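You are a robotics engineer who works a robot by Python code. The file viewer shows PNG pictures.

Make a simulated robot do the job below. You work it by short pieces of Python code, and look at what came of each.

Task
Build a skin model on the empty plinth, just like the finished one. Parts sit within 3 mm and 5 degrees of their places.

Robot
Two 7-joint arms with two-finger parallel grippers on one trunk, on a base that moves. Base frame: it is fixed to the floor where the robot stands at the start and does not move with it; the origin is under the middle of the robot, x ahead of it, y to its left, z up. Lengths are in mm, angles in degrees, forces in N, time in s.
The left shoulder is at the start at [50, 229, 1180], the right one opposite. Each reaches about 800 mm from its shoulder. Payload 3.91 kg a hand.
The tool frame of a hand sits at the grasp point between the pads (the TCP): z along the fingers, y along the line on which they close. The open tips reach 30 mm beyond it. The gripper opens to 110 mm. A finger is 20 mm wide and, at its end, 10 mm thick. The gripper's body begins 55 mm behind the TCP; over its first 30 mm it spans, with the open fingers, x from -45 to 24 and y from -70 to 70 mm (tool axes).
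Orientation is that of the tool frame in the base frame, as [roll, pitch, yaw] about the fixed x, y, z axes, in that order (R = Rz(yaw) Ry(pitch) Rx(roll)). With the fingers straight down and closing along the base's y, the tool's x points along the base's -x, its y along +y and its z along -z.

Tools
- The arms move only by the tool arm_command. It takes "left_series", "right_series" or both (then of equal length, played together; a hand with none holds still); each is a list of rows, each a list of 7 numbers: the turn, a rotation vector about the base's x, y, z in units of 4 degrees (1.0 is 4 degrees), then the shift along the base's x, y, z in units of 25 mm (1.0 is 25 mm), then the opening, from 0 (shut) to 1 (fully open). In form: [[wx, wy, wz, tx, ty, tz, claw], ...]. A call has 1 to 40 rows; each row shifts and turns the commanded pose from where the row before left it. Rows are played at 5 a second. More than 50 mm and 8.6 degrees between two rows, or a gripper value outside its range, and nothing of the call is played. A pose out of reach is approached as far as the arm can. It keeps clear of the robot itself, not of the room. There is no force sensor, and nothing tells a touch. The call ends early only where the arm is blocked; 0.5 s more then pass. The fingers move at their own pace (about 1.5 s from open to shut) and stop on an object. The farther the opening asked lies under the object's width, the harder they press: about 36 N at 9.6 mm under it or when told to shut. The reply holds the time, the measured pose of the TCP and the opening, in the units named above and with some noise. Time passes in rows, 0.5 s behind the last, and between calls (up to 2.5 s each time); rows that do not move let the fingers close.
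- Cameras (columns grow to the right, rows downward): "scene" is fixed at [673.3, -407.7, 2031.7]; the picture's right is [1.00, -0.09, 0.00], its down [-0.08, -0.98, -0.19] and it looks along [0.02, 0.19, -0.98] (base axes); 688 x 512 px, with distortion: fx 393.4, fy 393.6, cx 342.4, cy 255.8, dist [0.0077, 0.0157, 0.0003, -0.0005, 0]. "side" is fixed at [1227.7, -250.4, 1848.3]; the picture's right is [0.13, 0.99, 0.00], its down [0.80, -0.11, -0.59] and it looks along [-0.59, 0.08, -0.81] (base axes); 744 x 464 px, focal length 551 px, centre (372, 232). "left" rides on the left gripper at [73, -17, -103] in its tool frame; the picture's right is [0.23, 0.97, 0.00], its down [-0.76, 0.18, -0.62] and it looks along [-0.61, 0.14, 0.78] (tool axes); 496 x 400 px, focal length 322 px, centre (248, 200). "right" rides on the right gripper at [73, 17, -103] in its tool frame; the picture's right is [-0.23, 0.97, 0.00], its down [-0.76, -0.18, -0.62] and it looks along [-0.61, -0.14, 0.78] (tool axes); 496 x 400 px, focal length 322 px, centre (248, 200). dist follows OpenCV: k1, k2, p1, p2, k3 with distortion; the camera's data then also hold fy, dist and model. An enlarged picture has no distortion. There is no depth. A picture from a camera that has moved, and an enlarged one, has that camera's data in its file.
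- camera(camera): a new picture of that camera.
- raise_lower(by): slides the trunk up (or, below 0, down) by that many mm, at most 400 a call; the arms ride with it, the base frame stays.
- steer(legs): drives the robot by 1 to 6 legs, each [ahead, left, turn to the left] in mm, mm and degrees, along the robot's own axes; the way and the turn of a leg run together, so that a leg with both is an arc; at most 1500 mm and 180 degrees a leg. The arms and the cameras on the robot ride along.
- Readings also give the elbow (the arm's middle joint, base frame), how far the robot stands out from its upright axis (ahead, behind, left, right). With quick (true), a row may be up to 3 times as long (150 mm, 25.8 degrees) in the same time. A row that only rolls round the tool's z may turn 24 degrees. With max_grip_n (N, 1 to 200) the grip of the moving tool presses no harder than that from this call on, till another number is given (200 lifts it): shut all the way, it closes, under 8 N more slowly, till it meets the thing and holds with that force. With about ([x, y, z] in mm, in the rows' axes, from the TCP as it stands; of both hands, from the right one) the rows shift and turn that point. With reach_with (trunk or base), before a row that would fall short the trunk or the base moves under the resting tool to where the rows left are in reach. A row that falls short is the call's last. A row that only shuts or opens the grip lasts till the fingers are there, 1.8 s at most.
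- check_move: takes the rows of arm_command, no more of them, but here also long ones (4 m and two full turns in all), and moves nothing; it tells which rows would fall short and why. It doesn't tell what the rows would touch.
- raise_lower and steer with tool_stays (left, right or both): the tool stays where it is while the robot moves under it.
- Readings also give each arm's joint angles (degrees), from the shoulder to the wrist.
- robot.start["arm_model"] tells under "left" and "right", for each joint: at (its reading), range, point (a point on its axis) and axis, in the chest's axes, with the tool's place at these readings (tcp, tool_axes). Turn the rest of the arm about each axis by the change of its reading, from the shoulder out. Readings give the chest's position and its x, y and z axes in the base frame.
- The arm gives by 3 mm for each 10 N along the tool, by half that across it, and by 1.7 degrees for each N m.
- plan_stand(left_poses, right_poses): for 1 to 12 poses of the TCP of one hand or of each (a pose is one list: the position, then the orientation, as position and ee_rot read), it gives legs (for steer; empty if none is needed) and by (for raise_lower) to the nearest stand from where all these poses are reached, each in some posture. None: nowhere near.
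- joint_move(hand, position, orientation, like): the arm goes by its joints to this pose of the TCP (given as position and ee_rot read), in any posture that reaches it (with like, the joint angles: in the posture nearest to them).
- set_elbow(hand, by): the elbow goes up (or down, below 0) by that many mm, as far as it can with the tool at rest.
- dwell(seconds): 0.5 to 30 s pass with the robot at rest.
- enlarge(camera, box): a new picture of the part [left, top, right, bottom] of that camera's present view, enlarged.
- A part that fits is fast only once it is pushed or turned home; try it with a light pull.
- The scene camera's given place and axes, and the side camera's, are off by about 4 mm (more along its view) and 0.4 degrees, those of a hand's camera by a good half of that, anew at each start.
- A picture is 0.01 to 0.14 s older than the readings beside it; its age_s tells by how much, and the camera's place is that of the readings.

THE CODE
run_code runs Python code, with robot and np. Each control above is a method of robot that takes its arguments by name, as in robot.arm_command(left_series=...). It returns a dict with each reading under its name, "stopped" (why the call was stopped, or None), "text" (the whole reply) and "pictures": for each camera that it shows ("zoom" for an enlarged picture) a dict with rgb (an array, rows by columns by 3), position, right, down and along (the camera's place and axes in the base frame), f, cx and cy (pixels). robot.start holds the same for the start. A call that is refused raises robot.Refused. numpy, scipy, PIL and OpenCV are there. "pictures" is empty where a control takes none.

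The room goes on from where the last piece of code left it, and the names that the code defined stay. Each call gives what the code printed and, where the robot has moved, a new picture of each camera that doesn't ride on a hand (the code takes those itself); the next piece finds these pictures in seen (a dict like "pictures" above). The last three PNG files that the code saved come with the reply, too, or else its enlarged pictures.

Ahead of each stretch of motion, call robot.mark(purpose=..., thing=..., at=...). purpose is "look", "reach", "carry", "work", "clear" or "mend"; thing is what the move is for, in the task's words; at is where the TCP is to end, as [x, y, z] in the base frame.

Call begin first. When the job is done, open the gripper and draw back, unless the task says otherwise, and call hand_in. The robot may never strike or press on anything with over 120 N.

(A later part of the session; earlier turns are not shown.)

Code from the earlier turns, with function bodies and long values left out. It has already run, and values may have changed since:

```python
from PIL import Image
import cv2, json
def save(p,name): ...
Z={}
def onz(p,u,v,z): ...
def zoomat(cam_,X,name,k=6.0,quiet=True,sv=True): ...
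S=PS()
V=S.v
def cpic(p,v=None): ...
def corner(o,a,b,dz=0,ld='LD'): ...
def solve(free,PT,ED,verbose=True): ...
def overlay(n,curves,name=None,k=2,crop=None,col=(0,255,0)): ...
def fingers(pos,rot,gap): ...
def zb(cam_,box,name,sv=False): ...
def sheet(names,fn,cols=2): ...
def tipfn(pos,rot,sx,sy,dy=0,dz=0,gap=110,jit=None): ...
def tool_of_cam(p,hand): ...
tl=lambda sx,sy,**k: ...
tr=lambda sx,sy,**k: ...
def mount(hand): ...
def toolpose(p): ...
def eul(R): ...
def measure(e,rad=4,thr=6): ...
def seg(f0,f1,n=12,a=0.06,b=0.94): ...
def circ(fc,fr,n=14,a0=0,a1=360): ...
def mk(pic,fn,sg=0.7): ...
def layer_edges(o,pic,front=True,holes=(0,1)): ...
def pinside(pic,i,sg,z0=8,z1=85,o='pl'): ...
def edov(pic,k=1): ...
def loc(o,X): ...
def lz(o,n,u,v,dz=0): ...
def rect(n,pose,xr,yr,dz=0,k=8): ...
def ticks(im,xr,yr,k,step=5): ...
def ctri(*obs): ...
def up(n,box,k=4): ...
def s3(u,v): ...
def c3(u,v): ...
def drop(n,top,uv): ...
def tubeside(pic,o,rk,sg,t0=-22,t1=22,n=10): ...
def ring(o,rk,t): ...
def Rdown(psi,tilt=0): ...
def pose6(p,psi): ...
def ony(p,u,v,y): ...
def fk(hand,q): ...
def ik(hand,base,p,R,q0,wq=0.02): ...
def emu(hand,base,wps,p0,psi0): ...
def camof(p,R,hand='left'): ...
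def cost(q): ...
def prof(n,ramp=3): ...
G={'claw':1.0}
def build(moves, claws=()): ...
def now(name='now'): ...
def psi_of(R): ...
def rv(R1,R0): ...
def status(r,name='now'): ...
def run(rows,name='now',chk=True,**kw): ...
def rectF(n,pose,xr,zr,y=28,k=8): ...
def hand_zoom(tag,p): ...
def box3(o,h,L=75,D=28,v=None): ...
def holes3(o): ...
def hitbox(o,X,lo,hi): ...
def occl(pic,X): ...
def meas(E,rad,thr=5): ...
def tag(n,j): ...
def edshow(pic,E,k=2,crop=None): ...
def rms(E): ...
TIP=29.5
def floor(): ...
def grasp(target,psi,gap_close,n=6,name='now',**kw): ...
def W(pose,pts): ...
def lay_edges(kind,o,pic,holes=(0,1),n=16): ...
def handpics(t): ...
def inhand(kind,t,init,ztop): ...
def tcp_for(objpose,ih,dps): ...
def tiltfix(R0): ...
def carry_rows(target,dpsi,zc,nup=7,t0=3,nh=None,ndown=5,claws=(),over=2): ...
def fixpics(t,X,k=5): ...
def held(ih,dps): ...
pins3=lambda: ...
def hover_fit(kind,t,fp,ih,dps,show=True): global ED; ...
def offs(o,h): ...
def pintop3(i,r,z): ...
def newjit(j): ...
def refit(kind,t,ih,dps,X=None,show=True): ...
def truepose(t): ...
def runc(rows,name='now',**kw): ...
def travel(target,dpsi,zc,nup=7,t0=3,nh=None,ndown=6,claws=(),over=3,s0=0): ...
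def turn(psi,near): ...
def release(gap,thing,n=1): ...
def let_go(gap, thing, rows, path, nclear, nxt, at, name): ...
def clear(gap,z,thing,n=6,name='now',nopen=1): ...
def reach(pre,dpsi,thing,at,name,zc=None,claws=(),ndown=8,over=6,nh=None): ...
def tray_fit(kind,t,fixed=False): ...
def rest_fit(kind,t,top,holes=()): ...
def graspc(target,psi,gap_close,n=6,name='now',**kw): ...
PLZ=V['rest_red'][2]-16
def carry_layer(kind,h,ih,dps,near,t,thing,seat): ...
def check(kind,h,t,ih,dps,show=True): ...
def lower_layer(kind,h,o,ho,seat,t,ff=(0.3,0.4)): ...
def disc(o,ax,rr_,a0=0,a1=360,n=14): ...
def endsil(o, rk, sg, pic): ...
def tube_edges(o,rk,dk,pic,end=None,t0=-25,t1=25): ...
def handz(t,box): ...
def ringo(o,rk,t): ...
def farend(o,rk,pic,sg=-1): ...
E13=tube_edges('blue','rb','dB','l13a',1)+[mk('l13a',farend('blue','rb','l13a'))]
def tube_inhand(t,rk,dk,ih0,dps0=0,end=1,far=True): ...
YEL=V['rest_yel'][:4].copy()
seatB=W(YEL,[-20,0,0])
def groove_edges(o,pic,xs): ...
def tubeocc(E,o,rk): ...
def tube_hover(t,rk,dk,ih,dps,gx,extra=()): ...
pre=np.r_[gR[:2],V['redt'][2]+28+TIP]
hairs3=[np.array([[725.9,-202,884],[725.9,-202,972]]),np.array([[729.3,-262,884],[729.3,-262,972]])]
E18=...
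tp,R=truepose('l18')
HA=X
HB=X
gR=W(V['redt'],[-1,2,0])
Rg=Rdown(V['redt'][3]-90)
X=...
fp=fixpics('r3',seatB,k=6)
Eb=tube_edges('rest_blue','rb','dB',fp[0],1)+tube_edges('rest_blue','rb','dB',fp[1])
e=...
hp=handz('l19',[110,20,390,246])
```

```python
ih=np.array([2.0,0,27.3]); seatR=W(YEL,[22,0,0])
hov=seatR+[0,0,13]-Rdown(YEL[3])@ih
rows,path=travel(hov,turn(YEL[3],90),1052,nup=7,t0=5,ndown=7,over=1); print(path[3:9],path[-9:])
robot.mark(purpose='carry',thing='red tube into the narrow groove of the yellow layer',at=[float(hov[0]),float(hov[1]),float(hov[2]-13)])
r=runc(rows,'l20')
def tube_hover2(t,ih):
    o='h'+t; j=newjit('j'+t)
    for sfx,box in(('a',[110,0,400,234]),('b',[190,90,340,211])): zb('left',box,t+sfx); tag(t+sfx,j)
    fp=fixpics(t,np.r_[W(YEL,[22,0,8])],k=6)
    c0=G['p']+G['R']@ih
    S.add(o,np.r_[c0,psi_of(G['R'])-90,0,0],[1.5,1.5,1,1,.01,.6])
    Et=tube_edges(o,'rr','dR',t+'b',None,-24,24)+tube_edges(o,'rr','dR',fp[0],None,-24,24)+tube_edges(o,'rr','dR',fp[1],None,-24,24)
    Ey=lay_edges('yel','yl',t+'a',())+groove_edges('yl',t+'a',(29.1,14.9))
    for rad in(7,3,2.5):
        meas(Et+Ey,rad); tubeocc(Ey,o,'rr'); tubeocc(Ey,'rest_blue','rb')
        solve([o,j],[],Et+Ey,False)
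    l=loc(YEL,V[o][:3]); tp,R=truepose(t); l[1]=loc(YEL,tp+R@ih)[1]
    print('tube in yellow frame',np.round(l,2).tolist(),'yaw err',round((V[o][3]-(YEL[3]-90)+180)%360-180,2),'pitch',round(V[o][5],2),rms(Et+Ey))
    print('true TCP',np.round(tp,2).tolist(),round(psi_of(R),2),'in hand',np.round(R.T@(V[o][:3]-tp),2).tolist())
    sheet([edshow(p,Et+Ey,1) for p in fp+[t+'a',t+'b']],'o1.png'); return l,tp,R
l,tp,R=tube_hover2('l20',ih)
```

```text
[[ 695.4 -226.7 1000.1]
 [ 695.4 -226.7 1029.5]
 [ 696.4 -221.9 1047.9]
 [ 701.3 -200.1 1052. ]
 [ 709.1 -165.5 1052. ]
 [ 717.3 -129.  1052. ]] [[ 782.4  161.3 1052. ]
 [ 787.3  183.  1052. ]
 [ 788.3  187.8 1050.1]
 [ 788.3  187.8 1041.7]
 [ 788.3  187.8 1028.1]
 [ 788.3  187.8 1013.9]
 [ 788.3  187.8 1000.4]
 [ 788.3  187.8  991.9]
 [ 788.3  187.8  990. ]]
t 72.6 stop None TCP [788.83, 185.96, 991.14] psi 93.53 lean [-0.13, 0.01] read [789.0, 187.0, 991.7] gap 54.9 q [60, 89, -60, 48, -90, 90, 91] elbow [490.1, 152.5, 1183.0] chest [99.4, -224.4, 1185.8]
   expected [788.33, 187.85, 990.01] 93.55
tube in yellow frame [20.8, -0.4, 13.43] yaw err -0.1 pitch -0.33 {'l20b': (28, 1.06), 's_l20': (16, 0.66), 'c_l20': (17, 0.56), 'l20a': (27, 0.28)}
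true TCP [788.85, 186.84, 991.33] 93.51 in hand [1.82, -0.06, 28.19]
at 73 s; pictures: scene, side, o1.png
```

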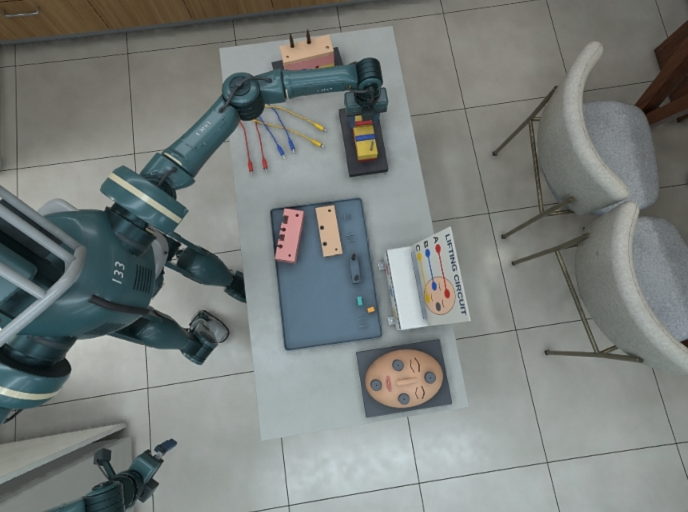

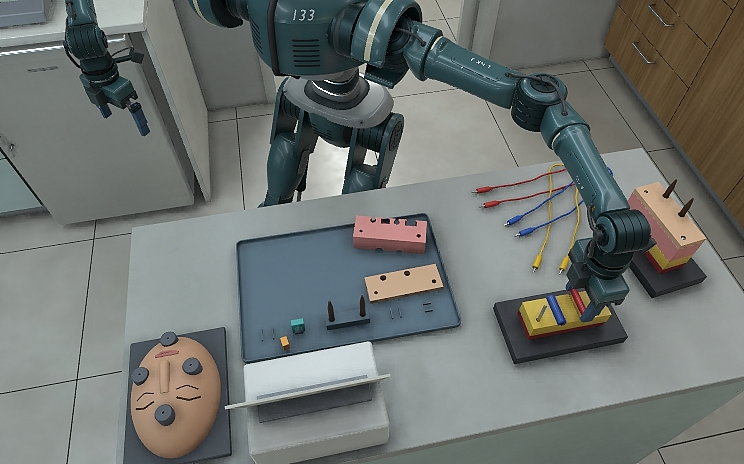

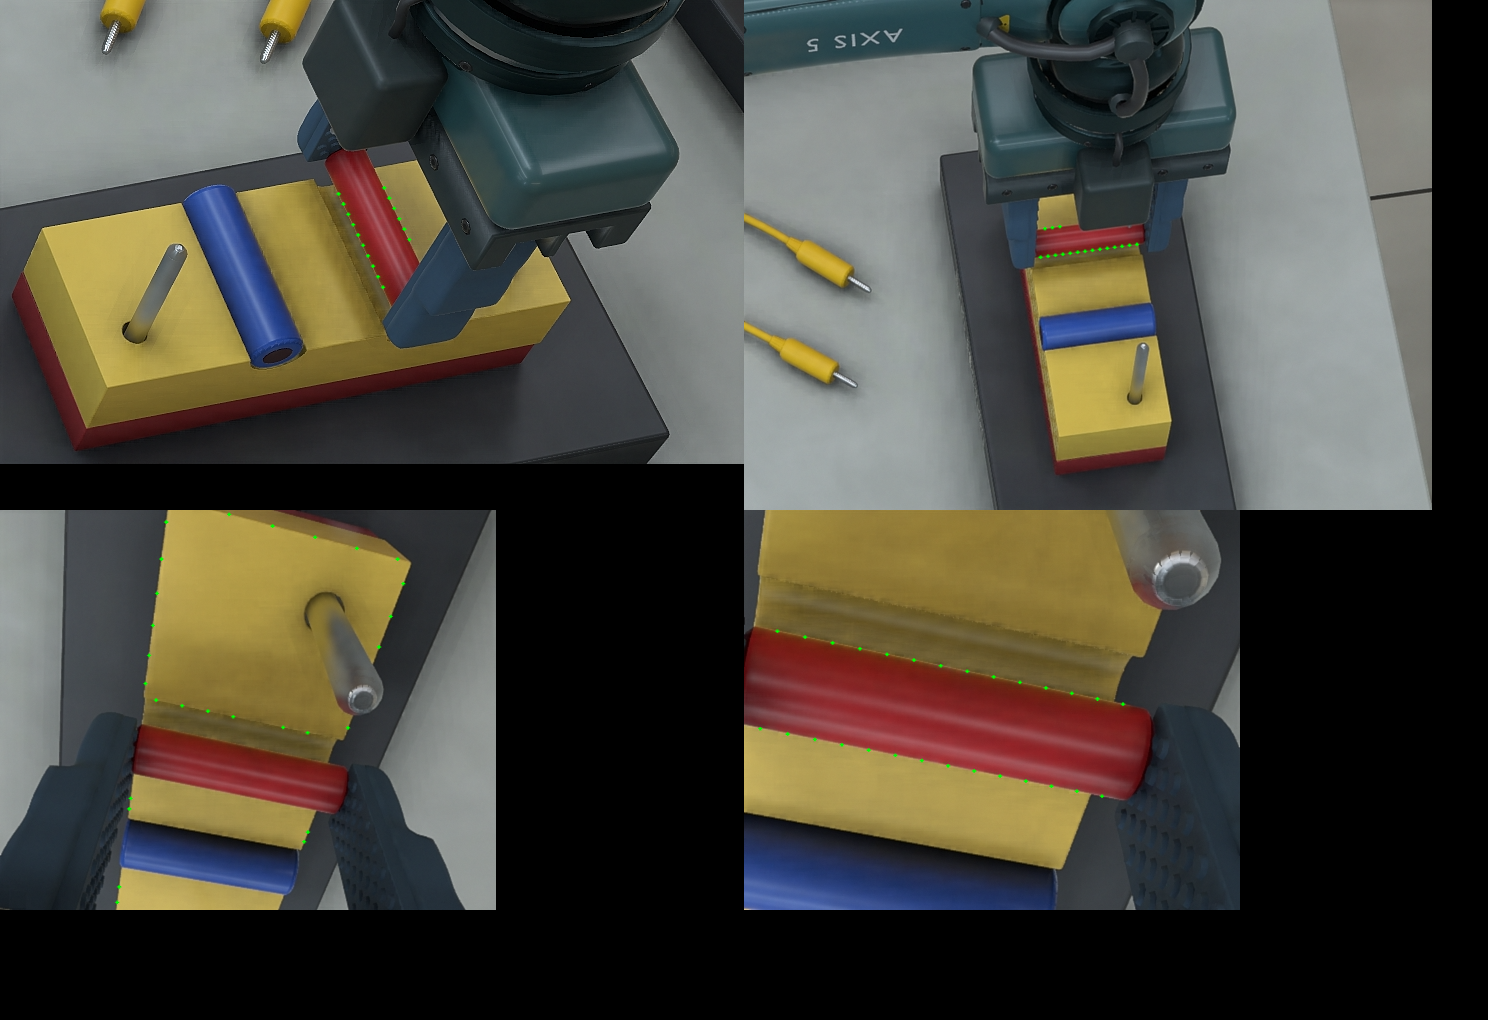

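```python
G['c'],G['psi']=tp,psi_of(R)
d=W(YEL,[22.1,0,0])-W(YEL,[l[0],l[1],0]); dz=YEL[2]+0.5+29.7-tp[2]
r=runc(build([(0,3,[d[0],d[1],0],None),(0,6,[0,0,dz],None)]),'l21')
l,tp,R=tube_hover2('l21',np.array([1.8,0,28.2]))
```

```text
t 74.0 stop None TCP [788.96, 188.75, 979.72] psi 93.59 lean [-0.15, -0.06] read [787.2, 189.2, 980.3] gap 54.9 q [58, 89, -61, 48, -88, 88, 91] elbow [487.0, 153.9, 1180.4] chest [99.4, -224.5, 1185.8]
   expected [788.38, 188.12, 979.91] 93.51
tube in yellow frame [22.0, 0.43, 0.79] yaw err -0.29 pitch -0.06 {'l21b': (27, 1.59), 's_l21': (20, 1.3), 'c_l21': (17, 0.64), 'l21a': (23, 0.28)}
true TCP [787.96, 188.18, 979.54] 93.54 in hand [1.68, 1.05, 29.04]
at 74 s; pictures: scene, side, o1.png
```

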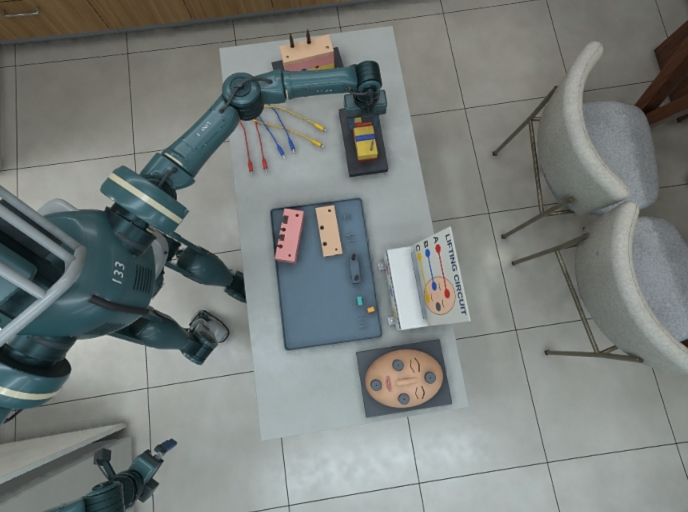

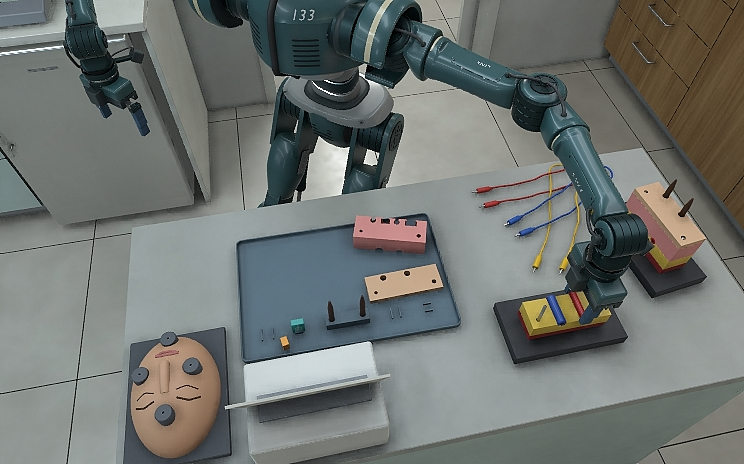

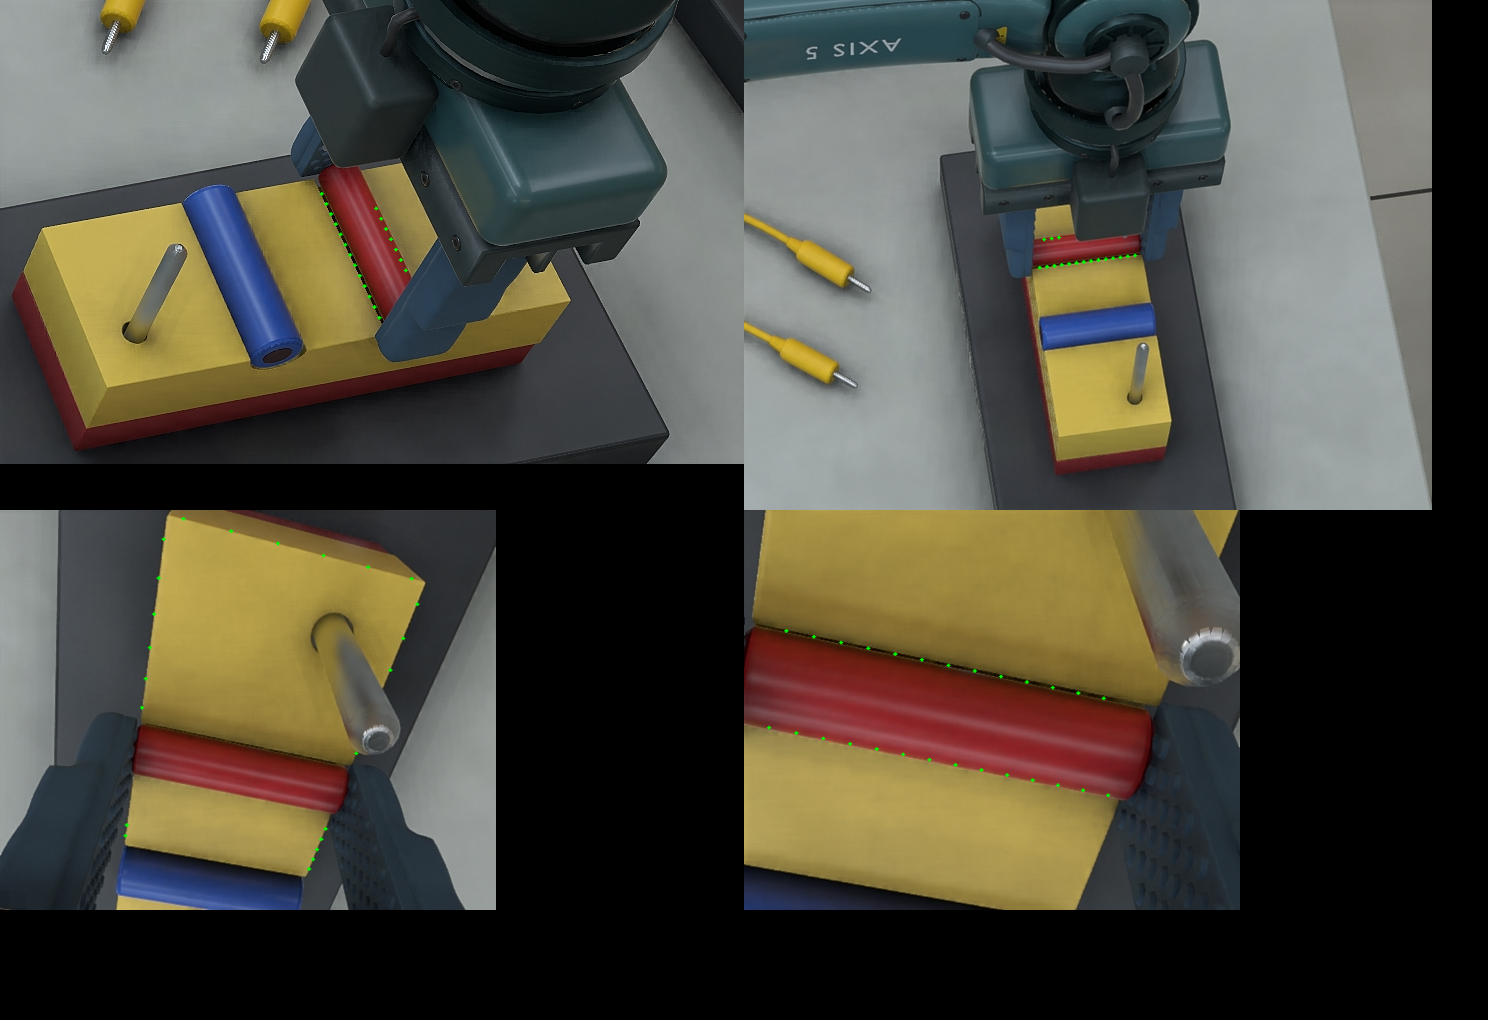

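```python
G['c'],G['psi']=np.array([788.1,188.3,979.8]),psi_of(R)
r=clear(68,1050,'red tube',n=5,nopen=2)
g=W(V['pink'],[1.5,0,0]); pre=np.r_[g[:2],V['pink'][2]+22+TIP]
r=reach(pre,turn(V['pink'][3],0),'pink dermis layer',[pre[0],pre[1],V['pink'][2]-28+TIP],'l22',ndown=7,over=4)
E22,hp,tp,R=tray_fit('pink','l22')
fp=fixpics('r4',W(YEL,[0,0,0]),k=6)
sheet([edshow(p,E22,1) for p in hp]+fp,'o1.png')
```

```text
t 76.0 stop None TCP [787.43, 187.98, 1050.4] psi 93.49 lean [-0.1, -0.03] read [786.7, 188.7, 1050.9] gap 67.6 q [68, 88, -51, 47, -102, 101, 90] elbow [493.7, 150.0, 1187.5] chest [99.4, -224.5, 1185.8]
   expected [788.1, 188.3, 1050.0] 93.54
t 79.5 stop None TCP [547.92, -120.64, 977.45] psi 76.38 lean [0.17, 0.19] read [547.2, -118.7, 977.2] gap 67.6 q [59, 95, -63, 135, -92, 85, 156] elbow [469.9, 169.9, 1191.2] chest [100.4, -225.1, 1181.6]
   expected [547.89, -120.58, 977.51] 76.24
true TCP [548.69, -119.35, 976.23] 76.41 lean [0.2, 0.28] jit [0.68, 1.13, -1.1, 0.09, -0.03, 0.03] {'l22a': (3, 0.41), 'l22b': (3, 0.27)}
at 80 s; pictures: scene, side, o1.png
```

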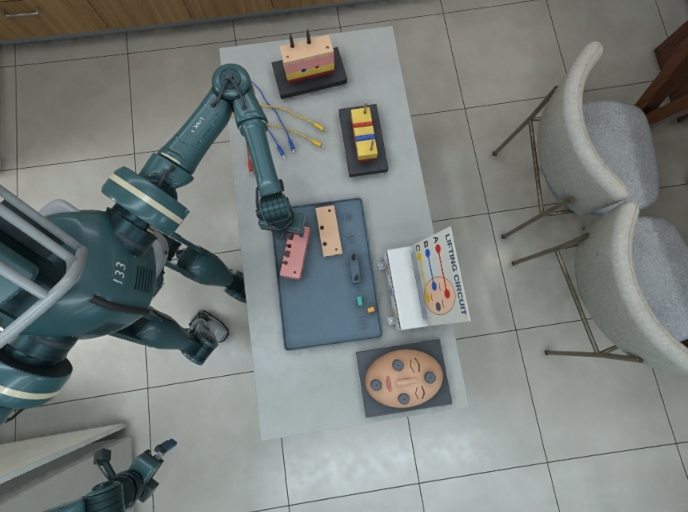

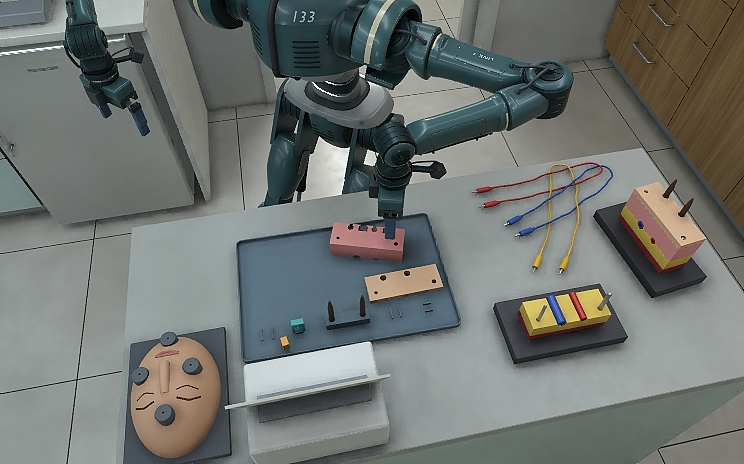

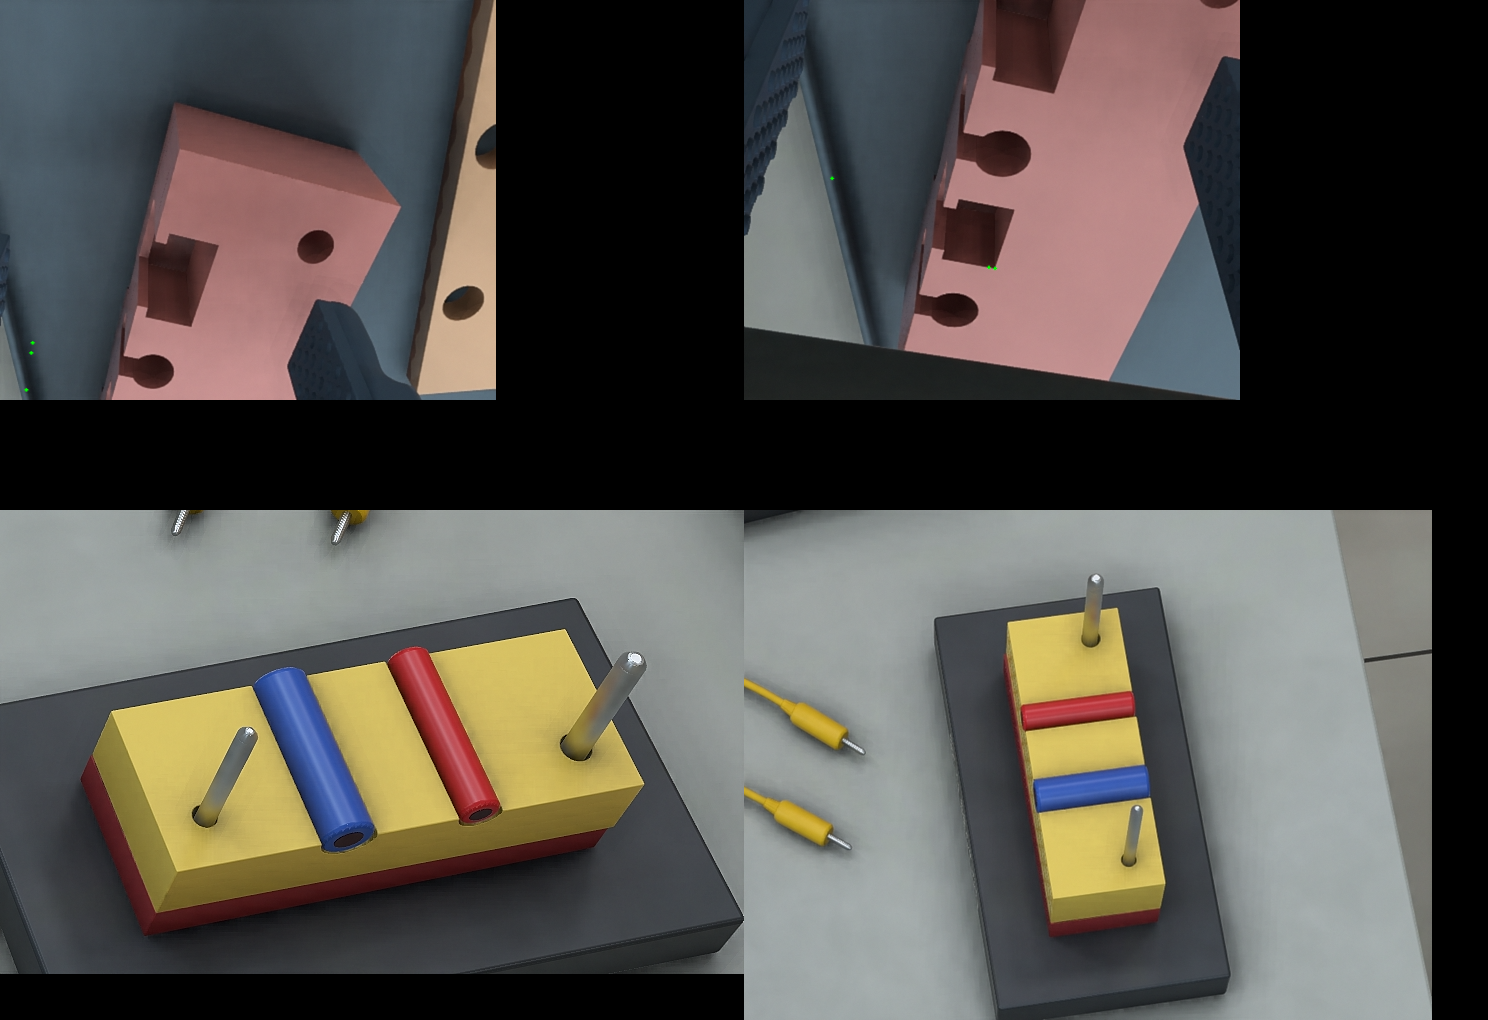

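```python
V['pink_old']=V['pink'].copy()
fp=fixpics('p2',[555,-175,915],k=5)
sheet(fp,'o1.png')
a=np.asarray(robot.start['pictures']['scene']['rgb']).astype(int); b=np.asarray(robot.camera(camera='scene')['pictures']['scene']['rgb']).astype(int)
d=np.clip(np.abs(a-b).max(2)*3,0,255).astype('uint8')[10:450,210:490]
Image.fromarray(cv2.resize(d,None,fx=2,fy=2,interpolation=cv2.INTER_NEAREST)).save('o2.png')
c=cpic(Z['l22a']); print(onz(c,315.5,246,926.1),onz(c,401,207,926.1),onz(c,180,149,926.1))
```

```text
[ 588.5 -114.7  926.1] [ 607.7 -104.8  926.1] [554.2 -90.4 926.1]
at 80 s; pictures: o1.png, o2.png
```

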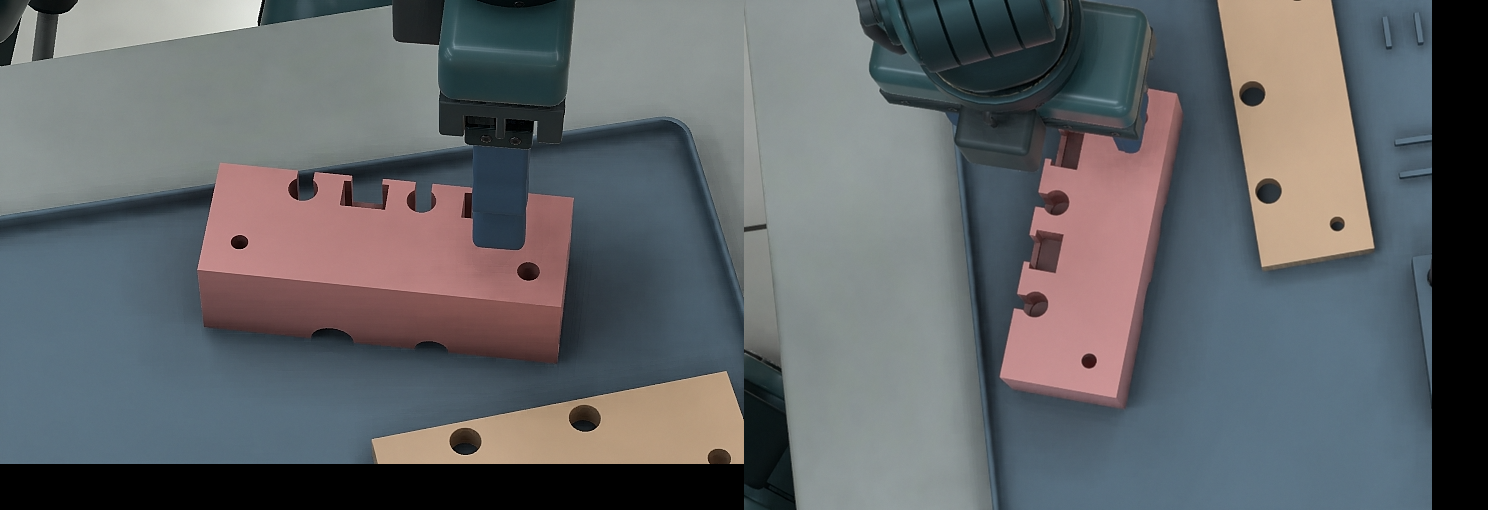

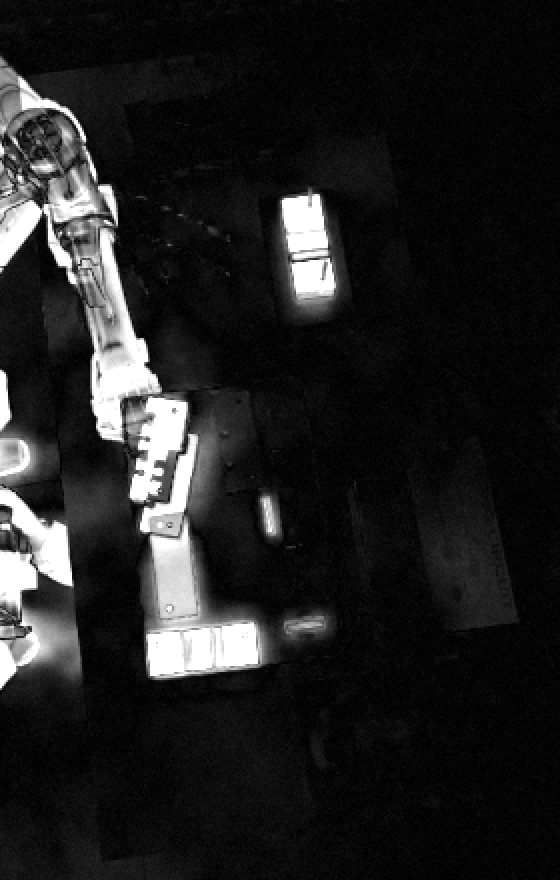

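```python
a=ctri(('s_p2',528,271),('l22a',315.5,246))[0]; b=ctri(('s_p2',239,242),('c_p2',1089-744,360))[0]; print(a,b)
th=np.degrees(np.arctan2(*(a-b)[[1,0]])); m=(a+b)/2; m[2]=V['pink_old'][2]
S.add('pink2',list(W(np.r_[m,th],[0,12,0]))+[th],[3,3,.2,2]); newjit('jl22')
E=sum([lay_edges('pink','pink2',p) for p in fp+['l22a','l22b']],[])
for rad in(7,3,2.5): meas(E,rad); solve(['pink2','jl22'],[],E,False)
tp,R=truepose('l22'); print(np.round(V['pink2'],2).tolist(),V['pink2']-V['pink_old'],rms(E),tp,psi_of(R))
G['c'],G['psi']=tp,psi_of(R)
g=W(V['pink2'],[1.5,0,0]); g[2]=V['pink2'][2]-28+TIP; d=g-tp
robot.mark(purpose='reach',thing='pink dermis layer at its new place',at=[float(x) for x in g])
r=runc(build([(0,6,[d[0],d[1],0],[0,0,turn(V['pink2'][3],0)]),(3,4,[0,0,-12],None)]),'l23')
newjit('jl23'); hp=handpics('l23'); E=sum([lay_edges('pink','pink2',p) for p in hp],[])
for rad in(12,5,2.5): meas(E,rad); solve(['jl23'],[],E,False)
tp,R=truepose('l23'); print(tp,psi_of(R),rms(E)); sheet([edshow(p,E,1) for p in hp],'o1.png')
```

```text
[ 587.9 -115.8  926.1] [ 556.6 -232.6  926.5]
[560.35, -171.57, 926.03, 75.13] [ 12.8 -49.5   0.   -1.1] {'s_p2': (76, 0.43), 'c_p2': (50, 0.22), 'l22a': (33, 0.32), 'l22b': (20, 0.25)} [ 547.2 -120.5  977.4] 76.46606528796957
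t 81.5 stop None TCP [561.2, -169.85, 966.47] psi 75.16 lean [0.15, 0.17] read [561.1, -169.9, 966.5] gap 67.6 q [58, 81, -63, 129, -96, 90, 160] elbow [516.0, 127.2, 1159.0] chest [99.5, -225.3, 1186.1]
   expected [560.73, -170.12, 965.35] 75.13
[ 561.2 -170.7  965.9] 75.16730227529595 {'l23a': (35, 0.21), 'l23b': (34, 0.29)}
at 81 s; pictures: scene, side, o1.png
```

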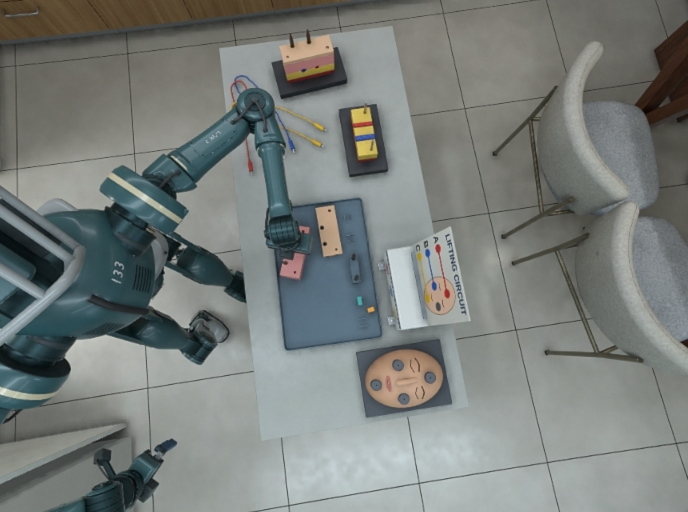

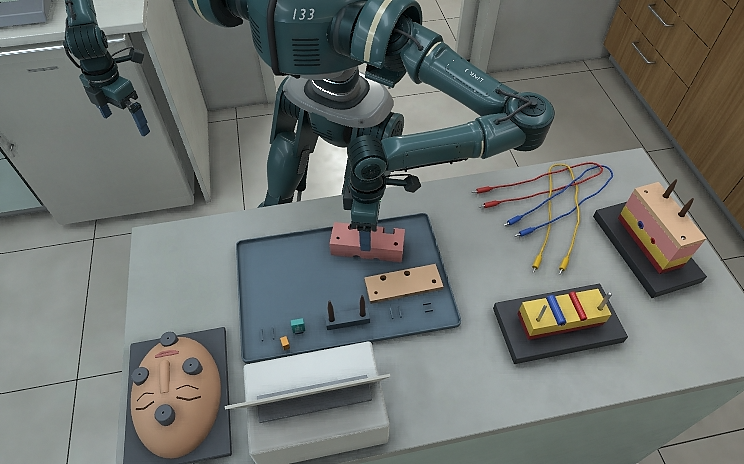

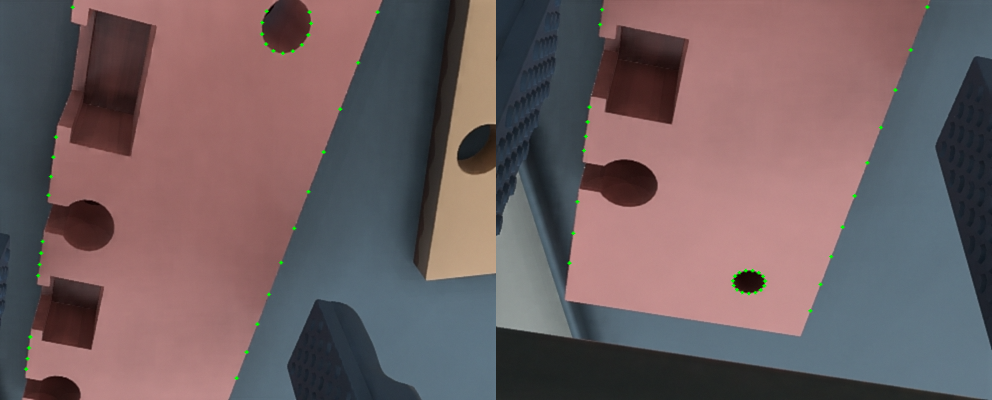

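```python
G['c'],G['psi']=tp,psi_of(R)
r=graspc(g,V['pink2'][3],45,name='l24')
ih,dps,E,pics=inhand('pink','l24',V['pink2'],V['pink2'][2]+G['p'][2]-G['c'][2])
sheet([edshow(p,E,1) for p in pics],'o1.png')
```

```text
t 83.9 stop None TCP [561.1, -170.07, 927.24] psi 74.77 lean [0.16, 0.04] read [560.5, -169.8, 927.8] gap 56.1 q [56, 81, -69, 128, -102, 84, 160] elbow [516.4, 125.3, 1154.0] chest [100.0, -225.4, 1186.1]
   expected [560.73, -170.12, 927.53] 75.13
in hand [-1.89, 0.01, 1.11] dpsi 0.41 {'l24a': (33, 0.33), 'l24b': (14, 0.37)}
at 84 s; pictures: scene, side, o1.png
```

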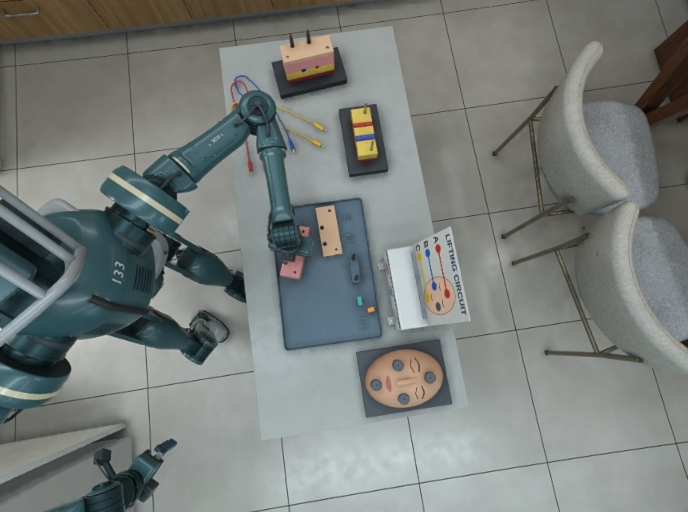

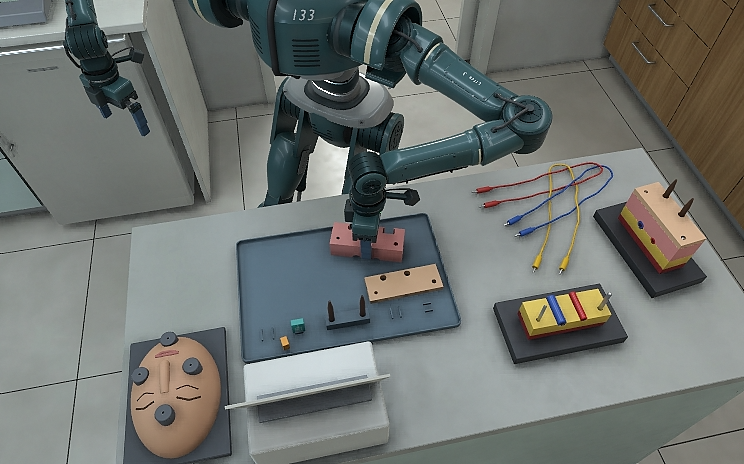

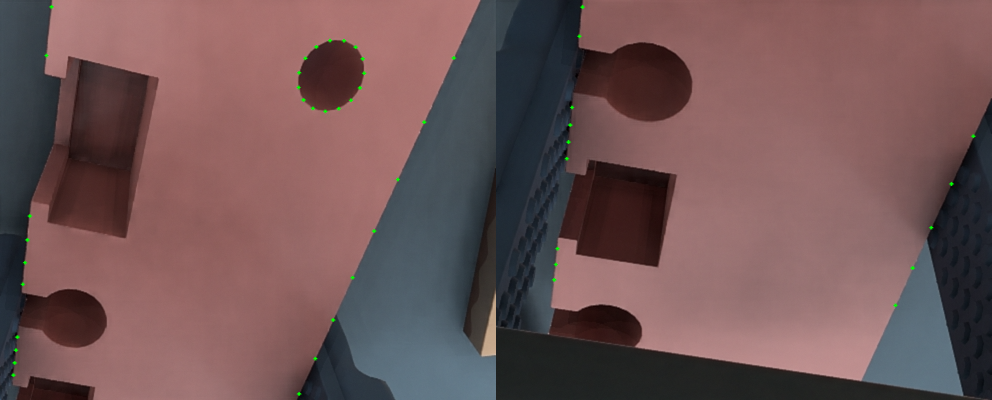

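```python
G['c']=(G['c']+G['p']+np.array(r['left_position']))/3; G['psi']=(psi_of(G['R'])+G['psi'])/2
o=carry_layer('pink',42,ih,dps,0,'l25','pink dermis layer onto the pins',PLZ+44)
```

```text
t 88.6 stop None TCP [788.26, 168.82, 1051.94] psi 93.48 lean [0.04, 0.22] read [787.0, 170.1, 1051.0] gap 56.1 q [67, 88, -53, 52, -100, 101, 94] elbow [490.4, 151.9, 1187.4] chest [101.1, -225.1, 1185.8]
   expected [789.1, 169.92, 1051.81] 93.47
held [788.29, 167.55, 1050.24, 93.87, -0.02, -0.04] jit [-0.07, 0.5, -0.72, 0.03, 0.01, 0.01] {'l25a': (33, 0.37), 'l25b': (16, 0.25), 's_l25': (36, 0.16), 'c_l25': (35, 0.25)}
hole minus pin: big [-1.07, -0.61, 102.66] small [-1.08, -0.61, 102.57]
true TCP [788.2, 169.38, 1051.18] 93.49
at 89 s; pictures: scene, side, o1.png
```

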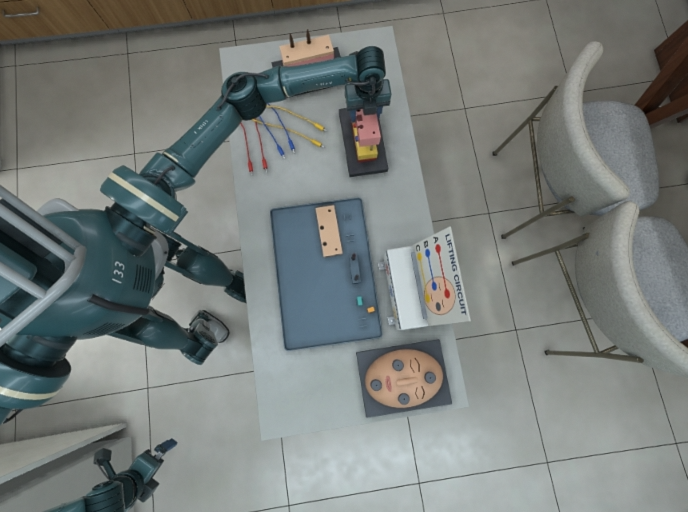

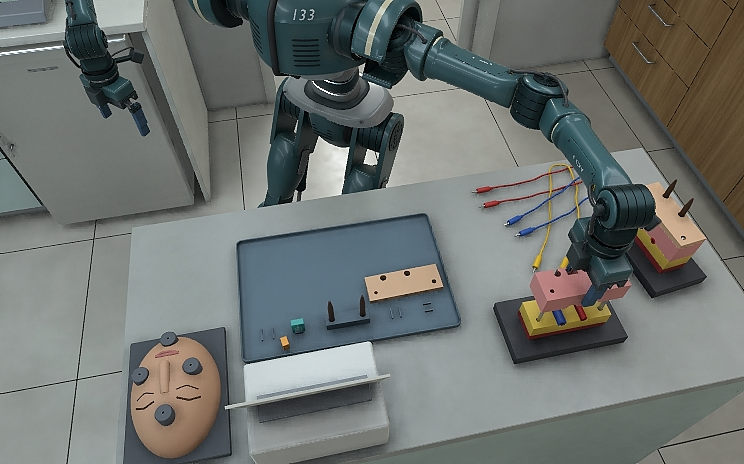

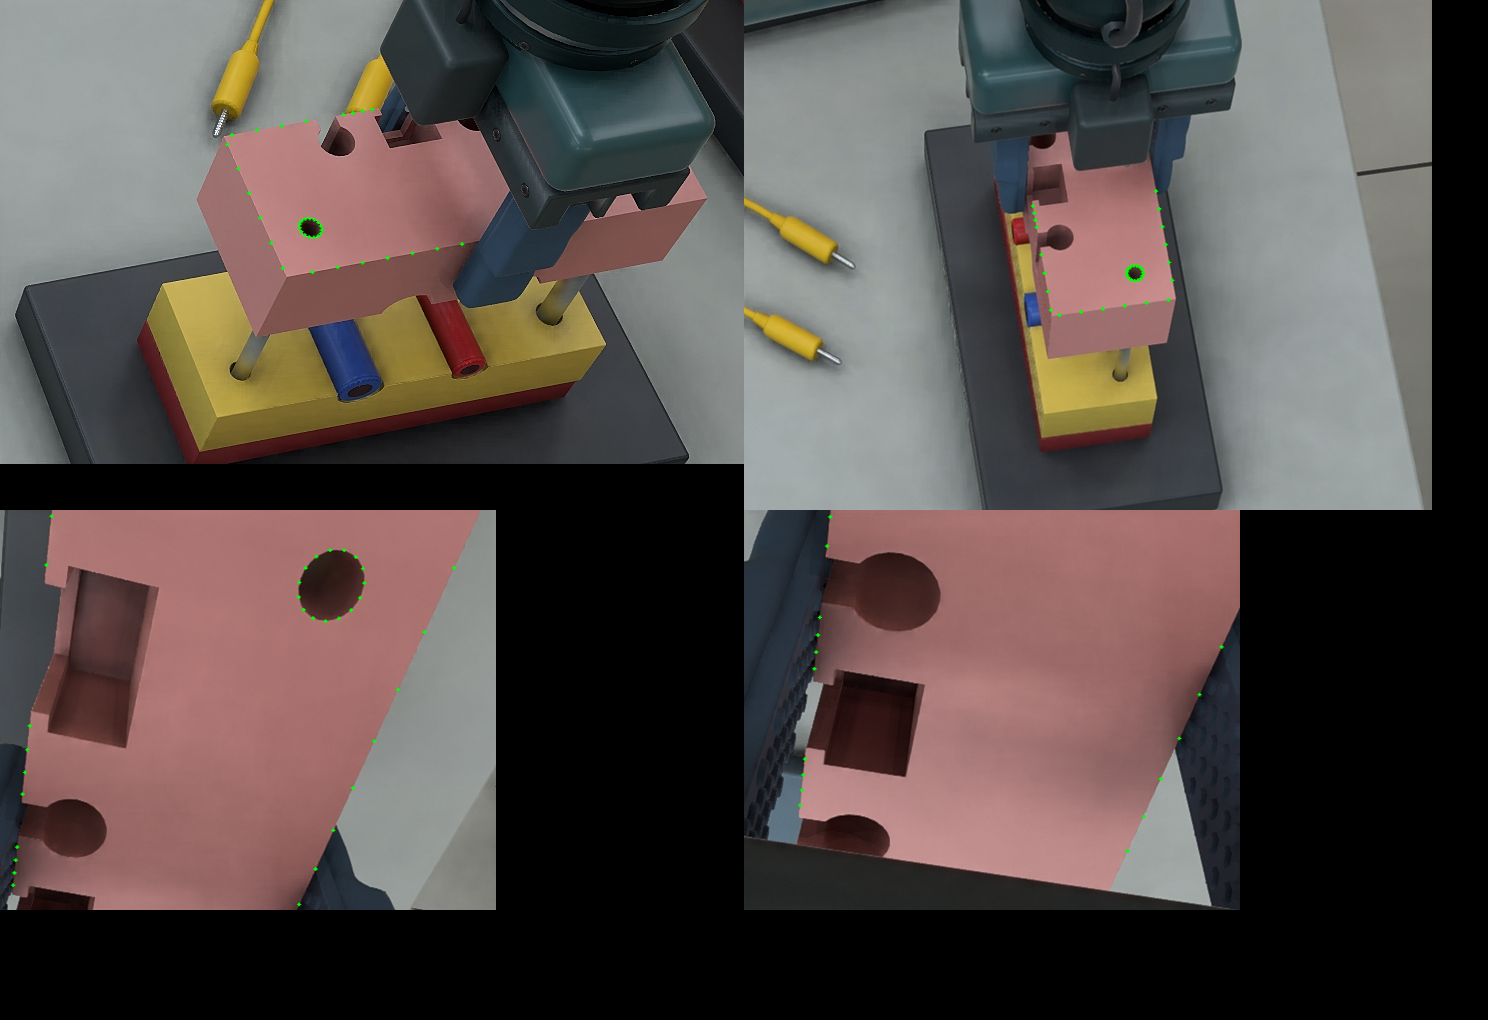

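```python
AIM=np.array([-0.05,-0.05])
o=lower_layer('pink',42,o,'hl25',PLZ+44,'l26',ff=(0.2,0.3))
```

```text
t 91.6 stop None TCP [790.41, 171.25, 994.1] psi 93.48 lean [0.06, 0.18] read [789.1, 172.8, 994.2] gap 56.1 q [59, 89, -58, 52, -91, 90, 94] elbow [488.6, 154.2, 1185.0] chest [101.0, -225.2, 1185.8]
   expected [789.43, 170.24, 992.93] 93.5
held [790.04, 168.76, 992.77, 93.84, -0.1, 0.05] jit [-0.35, -0.63, -0.42, -0.0, 0.03, -0.02] {'l26a': (27, 0.67), 'l26b': (10, 0.12), 's_l26': (33, 0.35), 'c_l26': (34, 0.64)}
hole minus pin: big [0.78, 0.54, 45.12] small [0.7, 0.54, 45.22]
true TCP [789.99, 170.61, 993.67] 93.46
at 92 s; pictures: scene, side, o1.png
```

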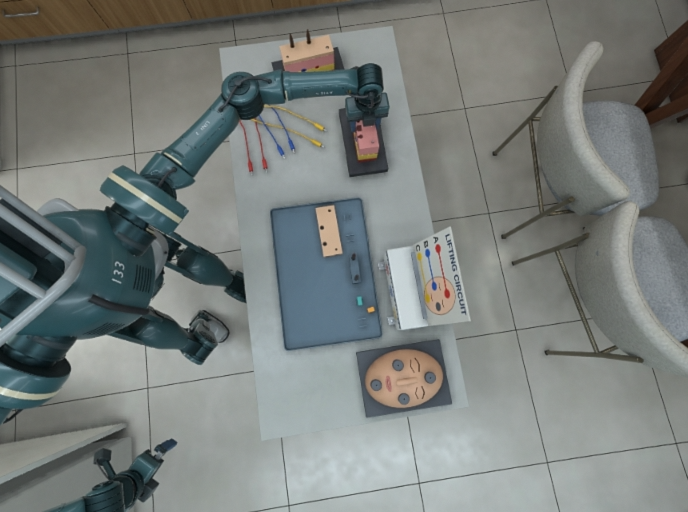

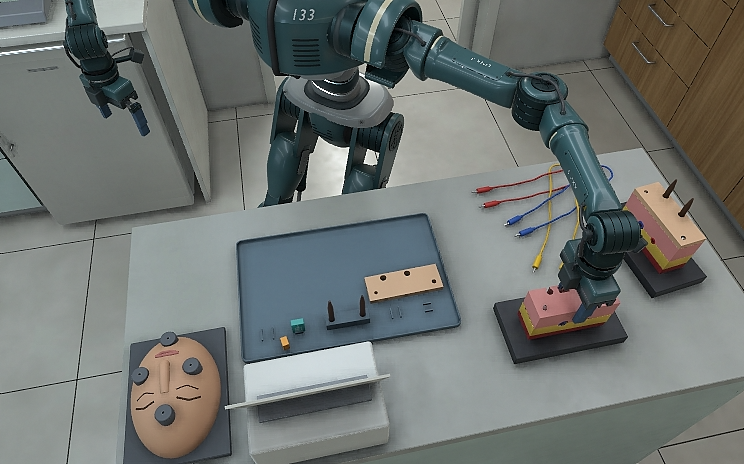

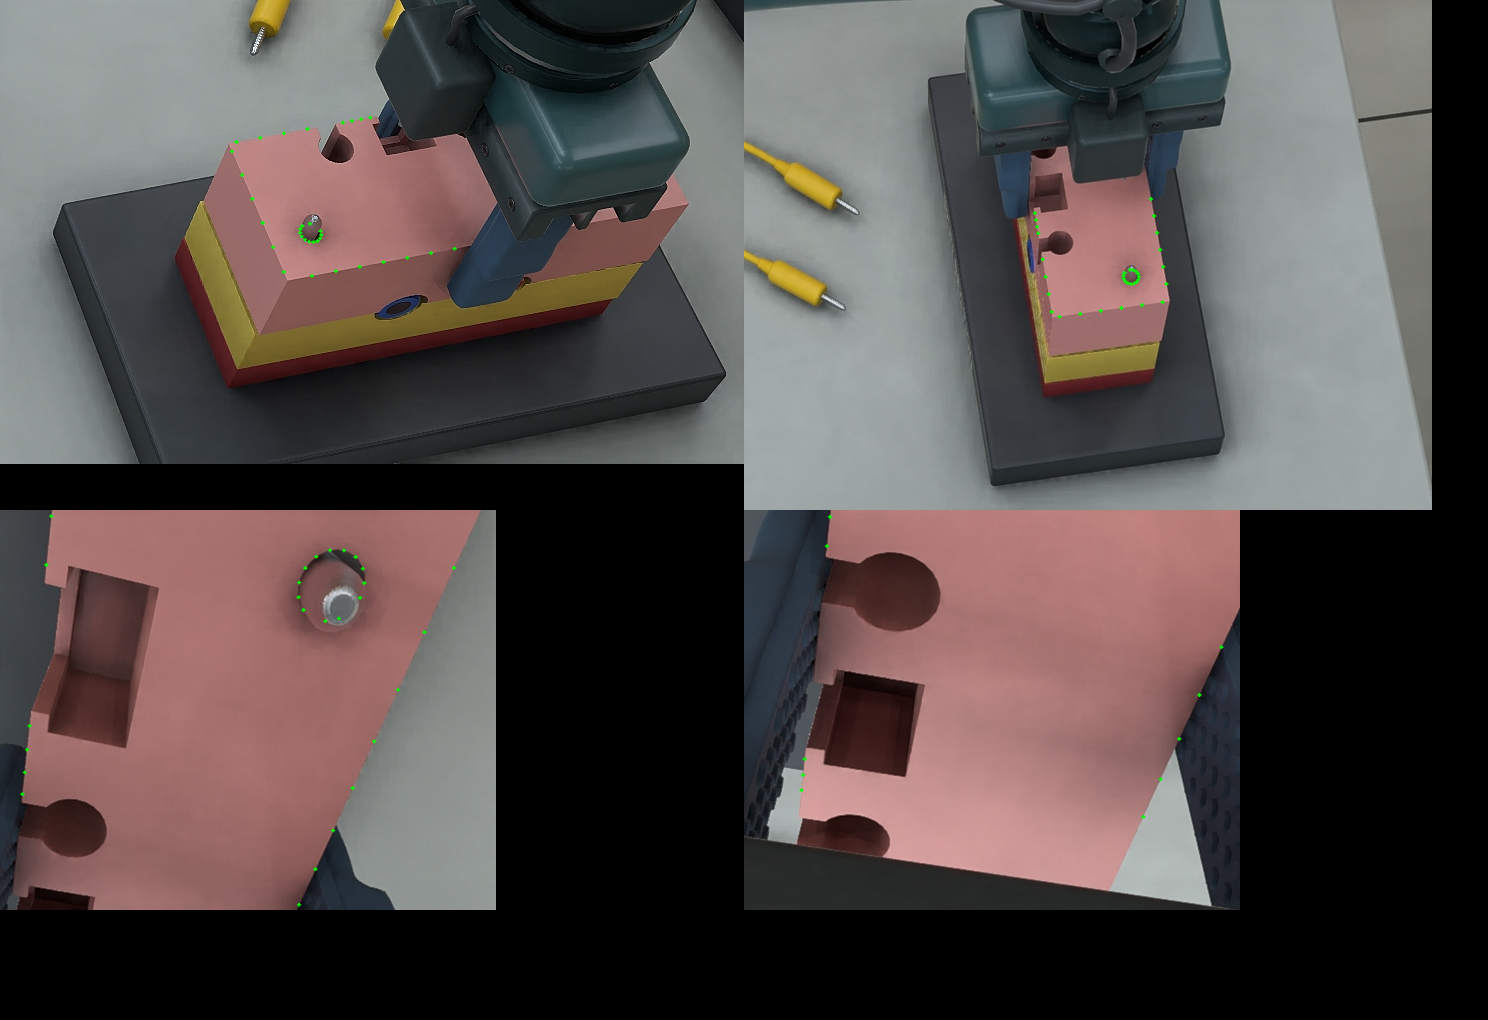

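```python
import itertools
def boxsil(o,dk,pic,skip_bottom=False,n=7):
    c=cpic(Z[pic])['position']; ps=V[o]; Rm=np.array([W(ps,e)-ps[:3] for e in np.eye(3)]).T; cl=Rm.T@(c-ps[:3]); E=[]
    def inner(v):
        w,t,h,r_=v[dk]; return np.array([[-w/2+r_,w/2-r_],[-t/2+r_,t/2-r_],[-h+r_,-r_]]),r_
    B,r0=inner(V)
    for ax in range(3):
        a,b=[i for i in range(3) if i!=ax]
        for sa,sb in itertools.product((0,1),(0,1)):
            fa=(cl[a]-B[a,sa])*(2*sa-1)>r0; fb=(cl[b]-B[b,sb])*(2*sb-1)>r0
            if fa==fb: continue
            if skip_bottom and b==2 and sb==0: continue
            d=np.zeros(3); d[a]=cl[a]-B[a,sa]; d[b]=cl[b]-B[b,sb]; nn=np.cross(np.eye(3)[ax],d); nn/=np.linalg.norm(nn)
            out=np.zeros(3); out[a]=2*sa-1; out[b]=2*sb-1
            if nn@out<0: nn=-nn
            def f(v,ax=ax,a=a,b=b,sa=sa,sb=sb,nn=nn):
                B,r_=inner(v); P_=np.zeros((n,3)); P_[:,ax]=B[ax,0]+(B[ax,1]-B[ax,0])*np.linspace(.1,.9,n); P_[:,a]=B[a,sa]; P_[:,b]=B[b,sb]
                return W(v[o],P_+r_*nn)
            E.append(mk(pic,f))
    return E
fp=['s_g','c_g']; zoomat('side',[745,-340,895],'s_g',sv=False); zoomat('scene',[745,-340,895],'c_g',sv=False)
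S.add('teal',[732.5,-326.8,915.2,92.4],[2,2,1,2]); S.add('org',[762.5,-353.2,903.3,14],[2,2,1,2])
S.add('dT',[24,12,31,.8],[.3,.3,.7,.2]); S.add('dO',[18,12,19,.8],[.3,.3,.7,.2])
EG=sum([boxsil('teal','dT',p,True) for p in fp+['l13g']],[])+sum([boxsil('org','dO',p) for p in fp+['l13g','l13o']],[])
for rad in(5,3,2): meas(EG+E13,rad); solve(['teal','org','dT','dO','jl13'],[],EG+E13,rad==2)
print(rms(EG))
sheet([edshow('s_g',EG,2)[200:700,500:1000],edshow('c_g',EG,2)[260:760,440:940],edshow('l13g',EG,1),edshow('l13o',EG,1)],'o1.png',4)
```

```text
teal [732.83, -327.26, 916.48, 92.78] +- [0.08, 0.05, 0.17, 0.29]
org [762.8, -353.63, 904.21, 14.29] +- [0.07, 0.03, 0.22, 0.13]
dT [23.73, 11.55, 31.0, 0.7] +- [0.09, 0.12, 0.7, 0.16]
dO [17.81, 11.88, 20.06, 0.74] +- [0.09, 0.05, 0.18, 0.11]
jl13 [-0.21, -0.85, -0.77, 0.02, 0.07, -0.04] +- [0.22, 0.21, 0.18, 0.07, 0.08, 0.05]
cost 34.3 n 332
{'s_g': (64, 0.36), 'c_g': (62, 0.51), 'l13g': (70, 0.23), 'l13o': (42, 0.23)}
at 92 s; pictures: o1.png
```

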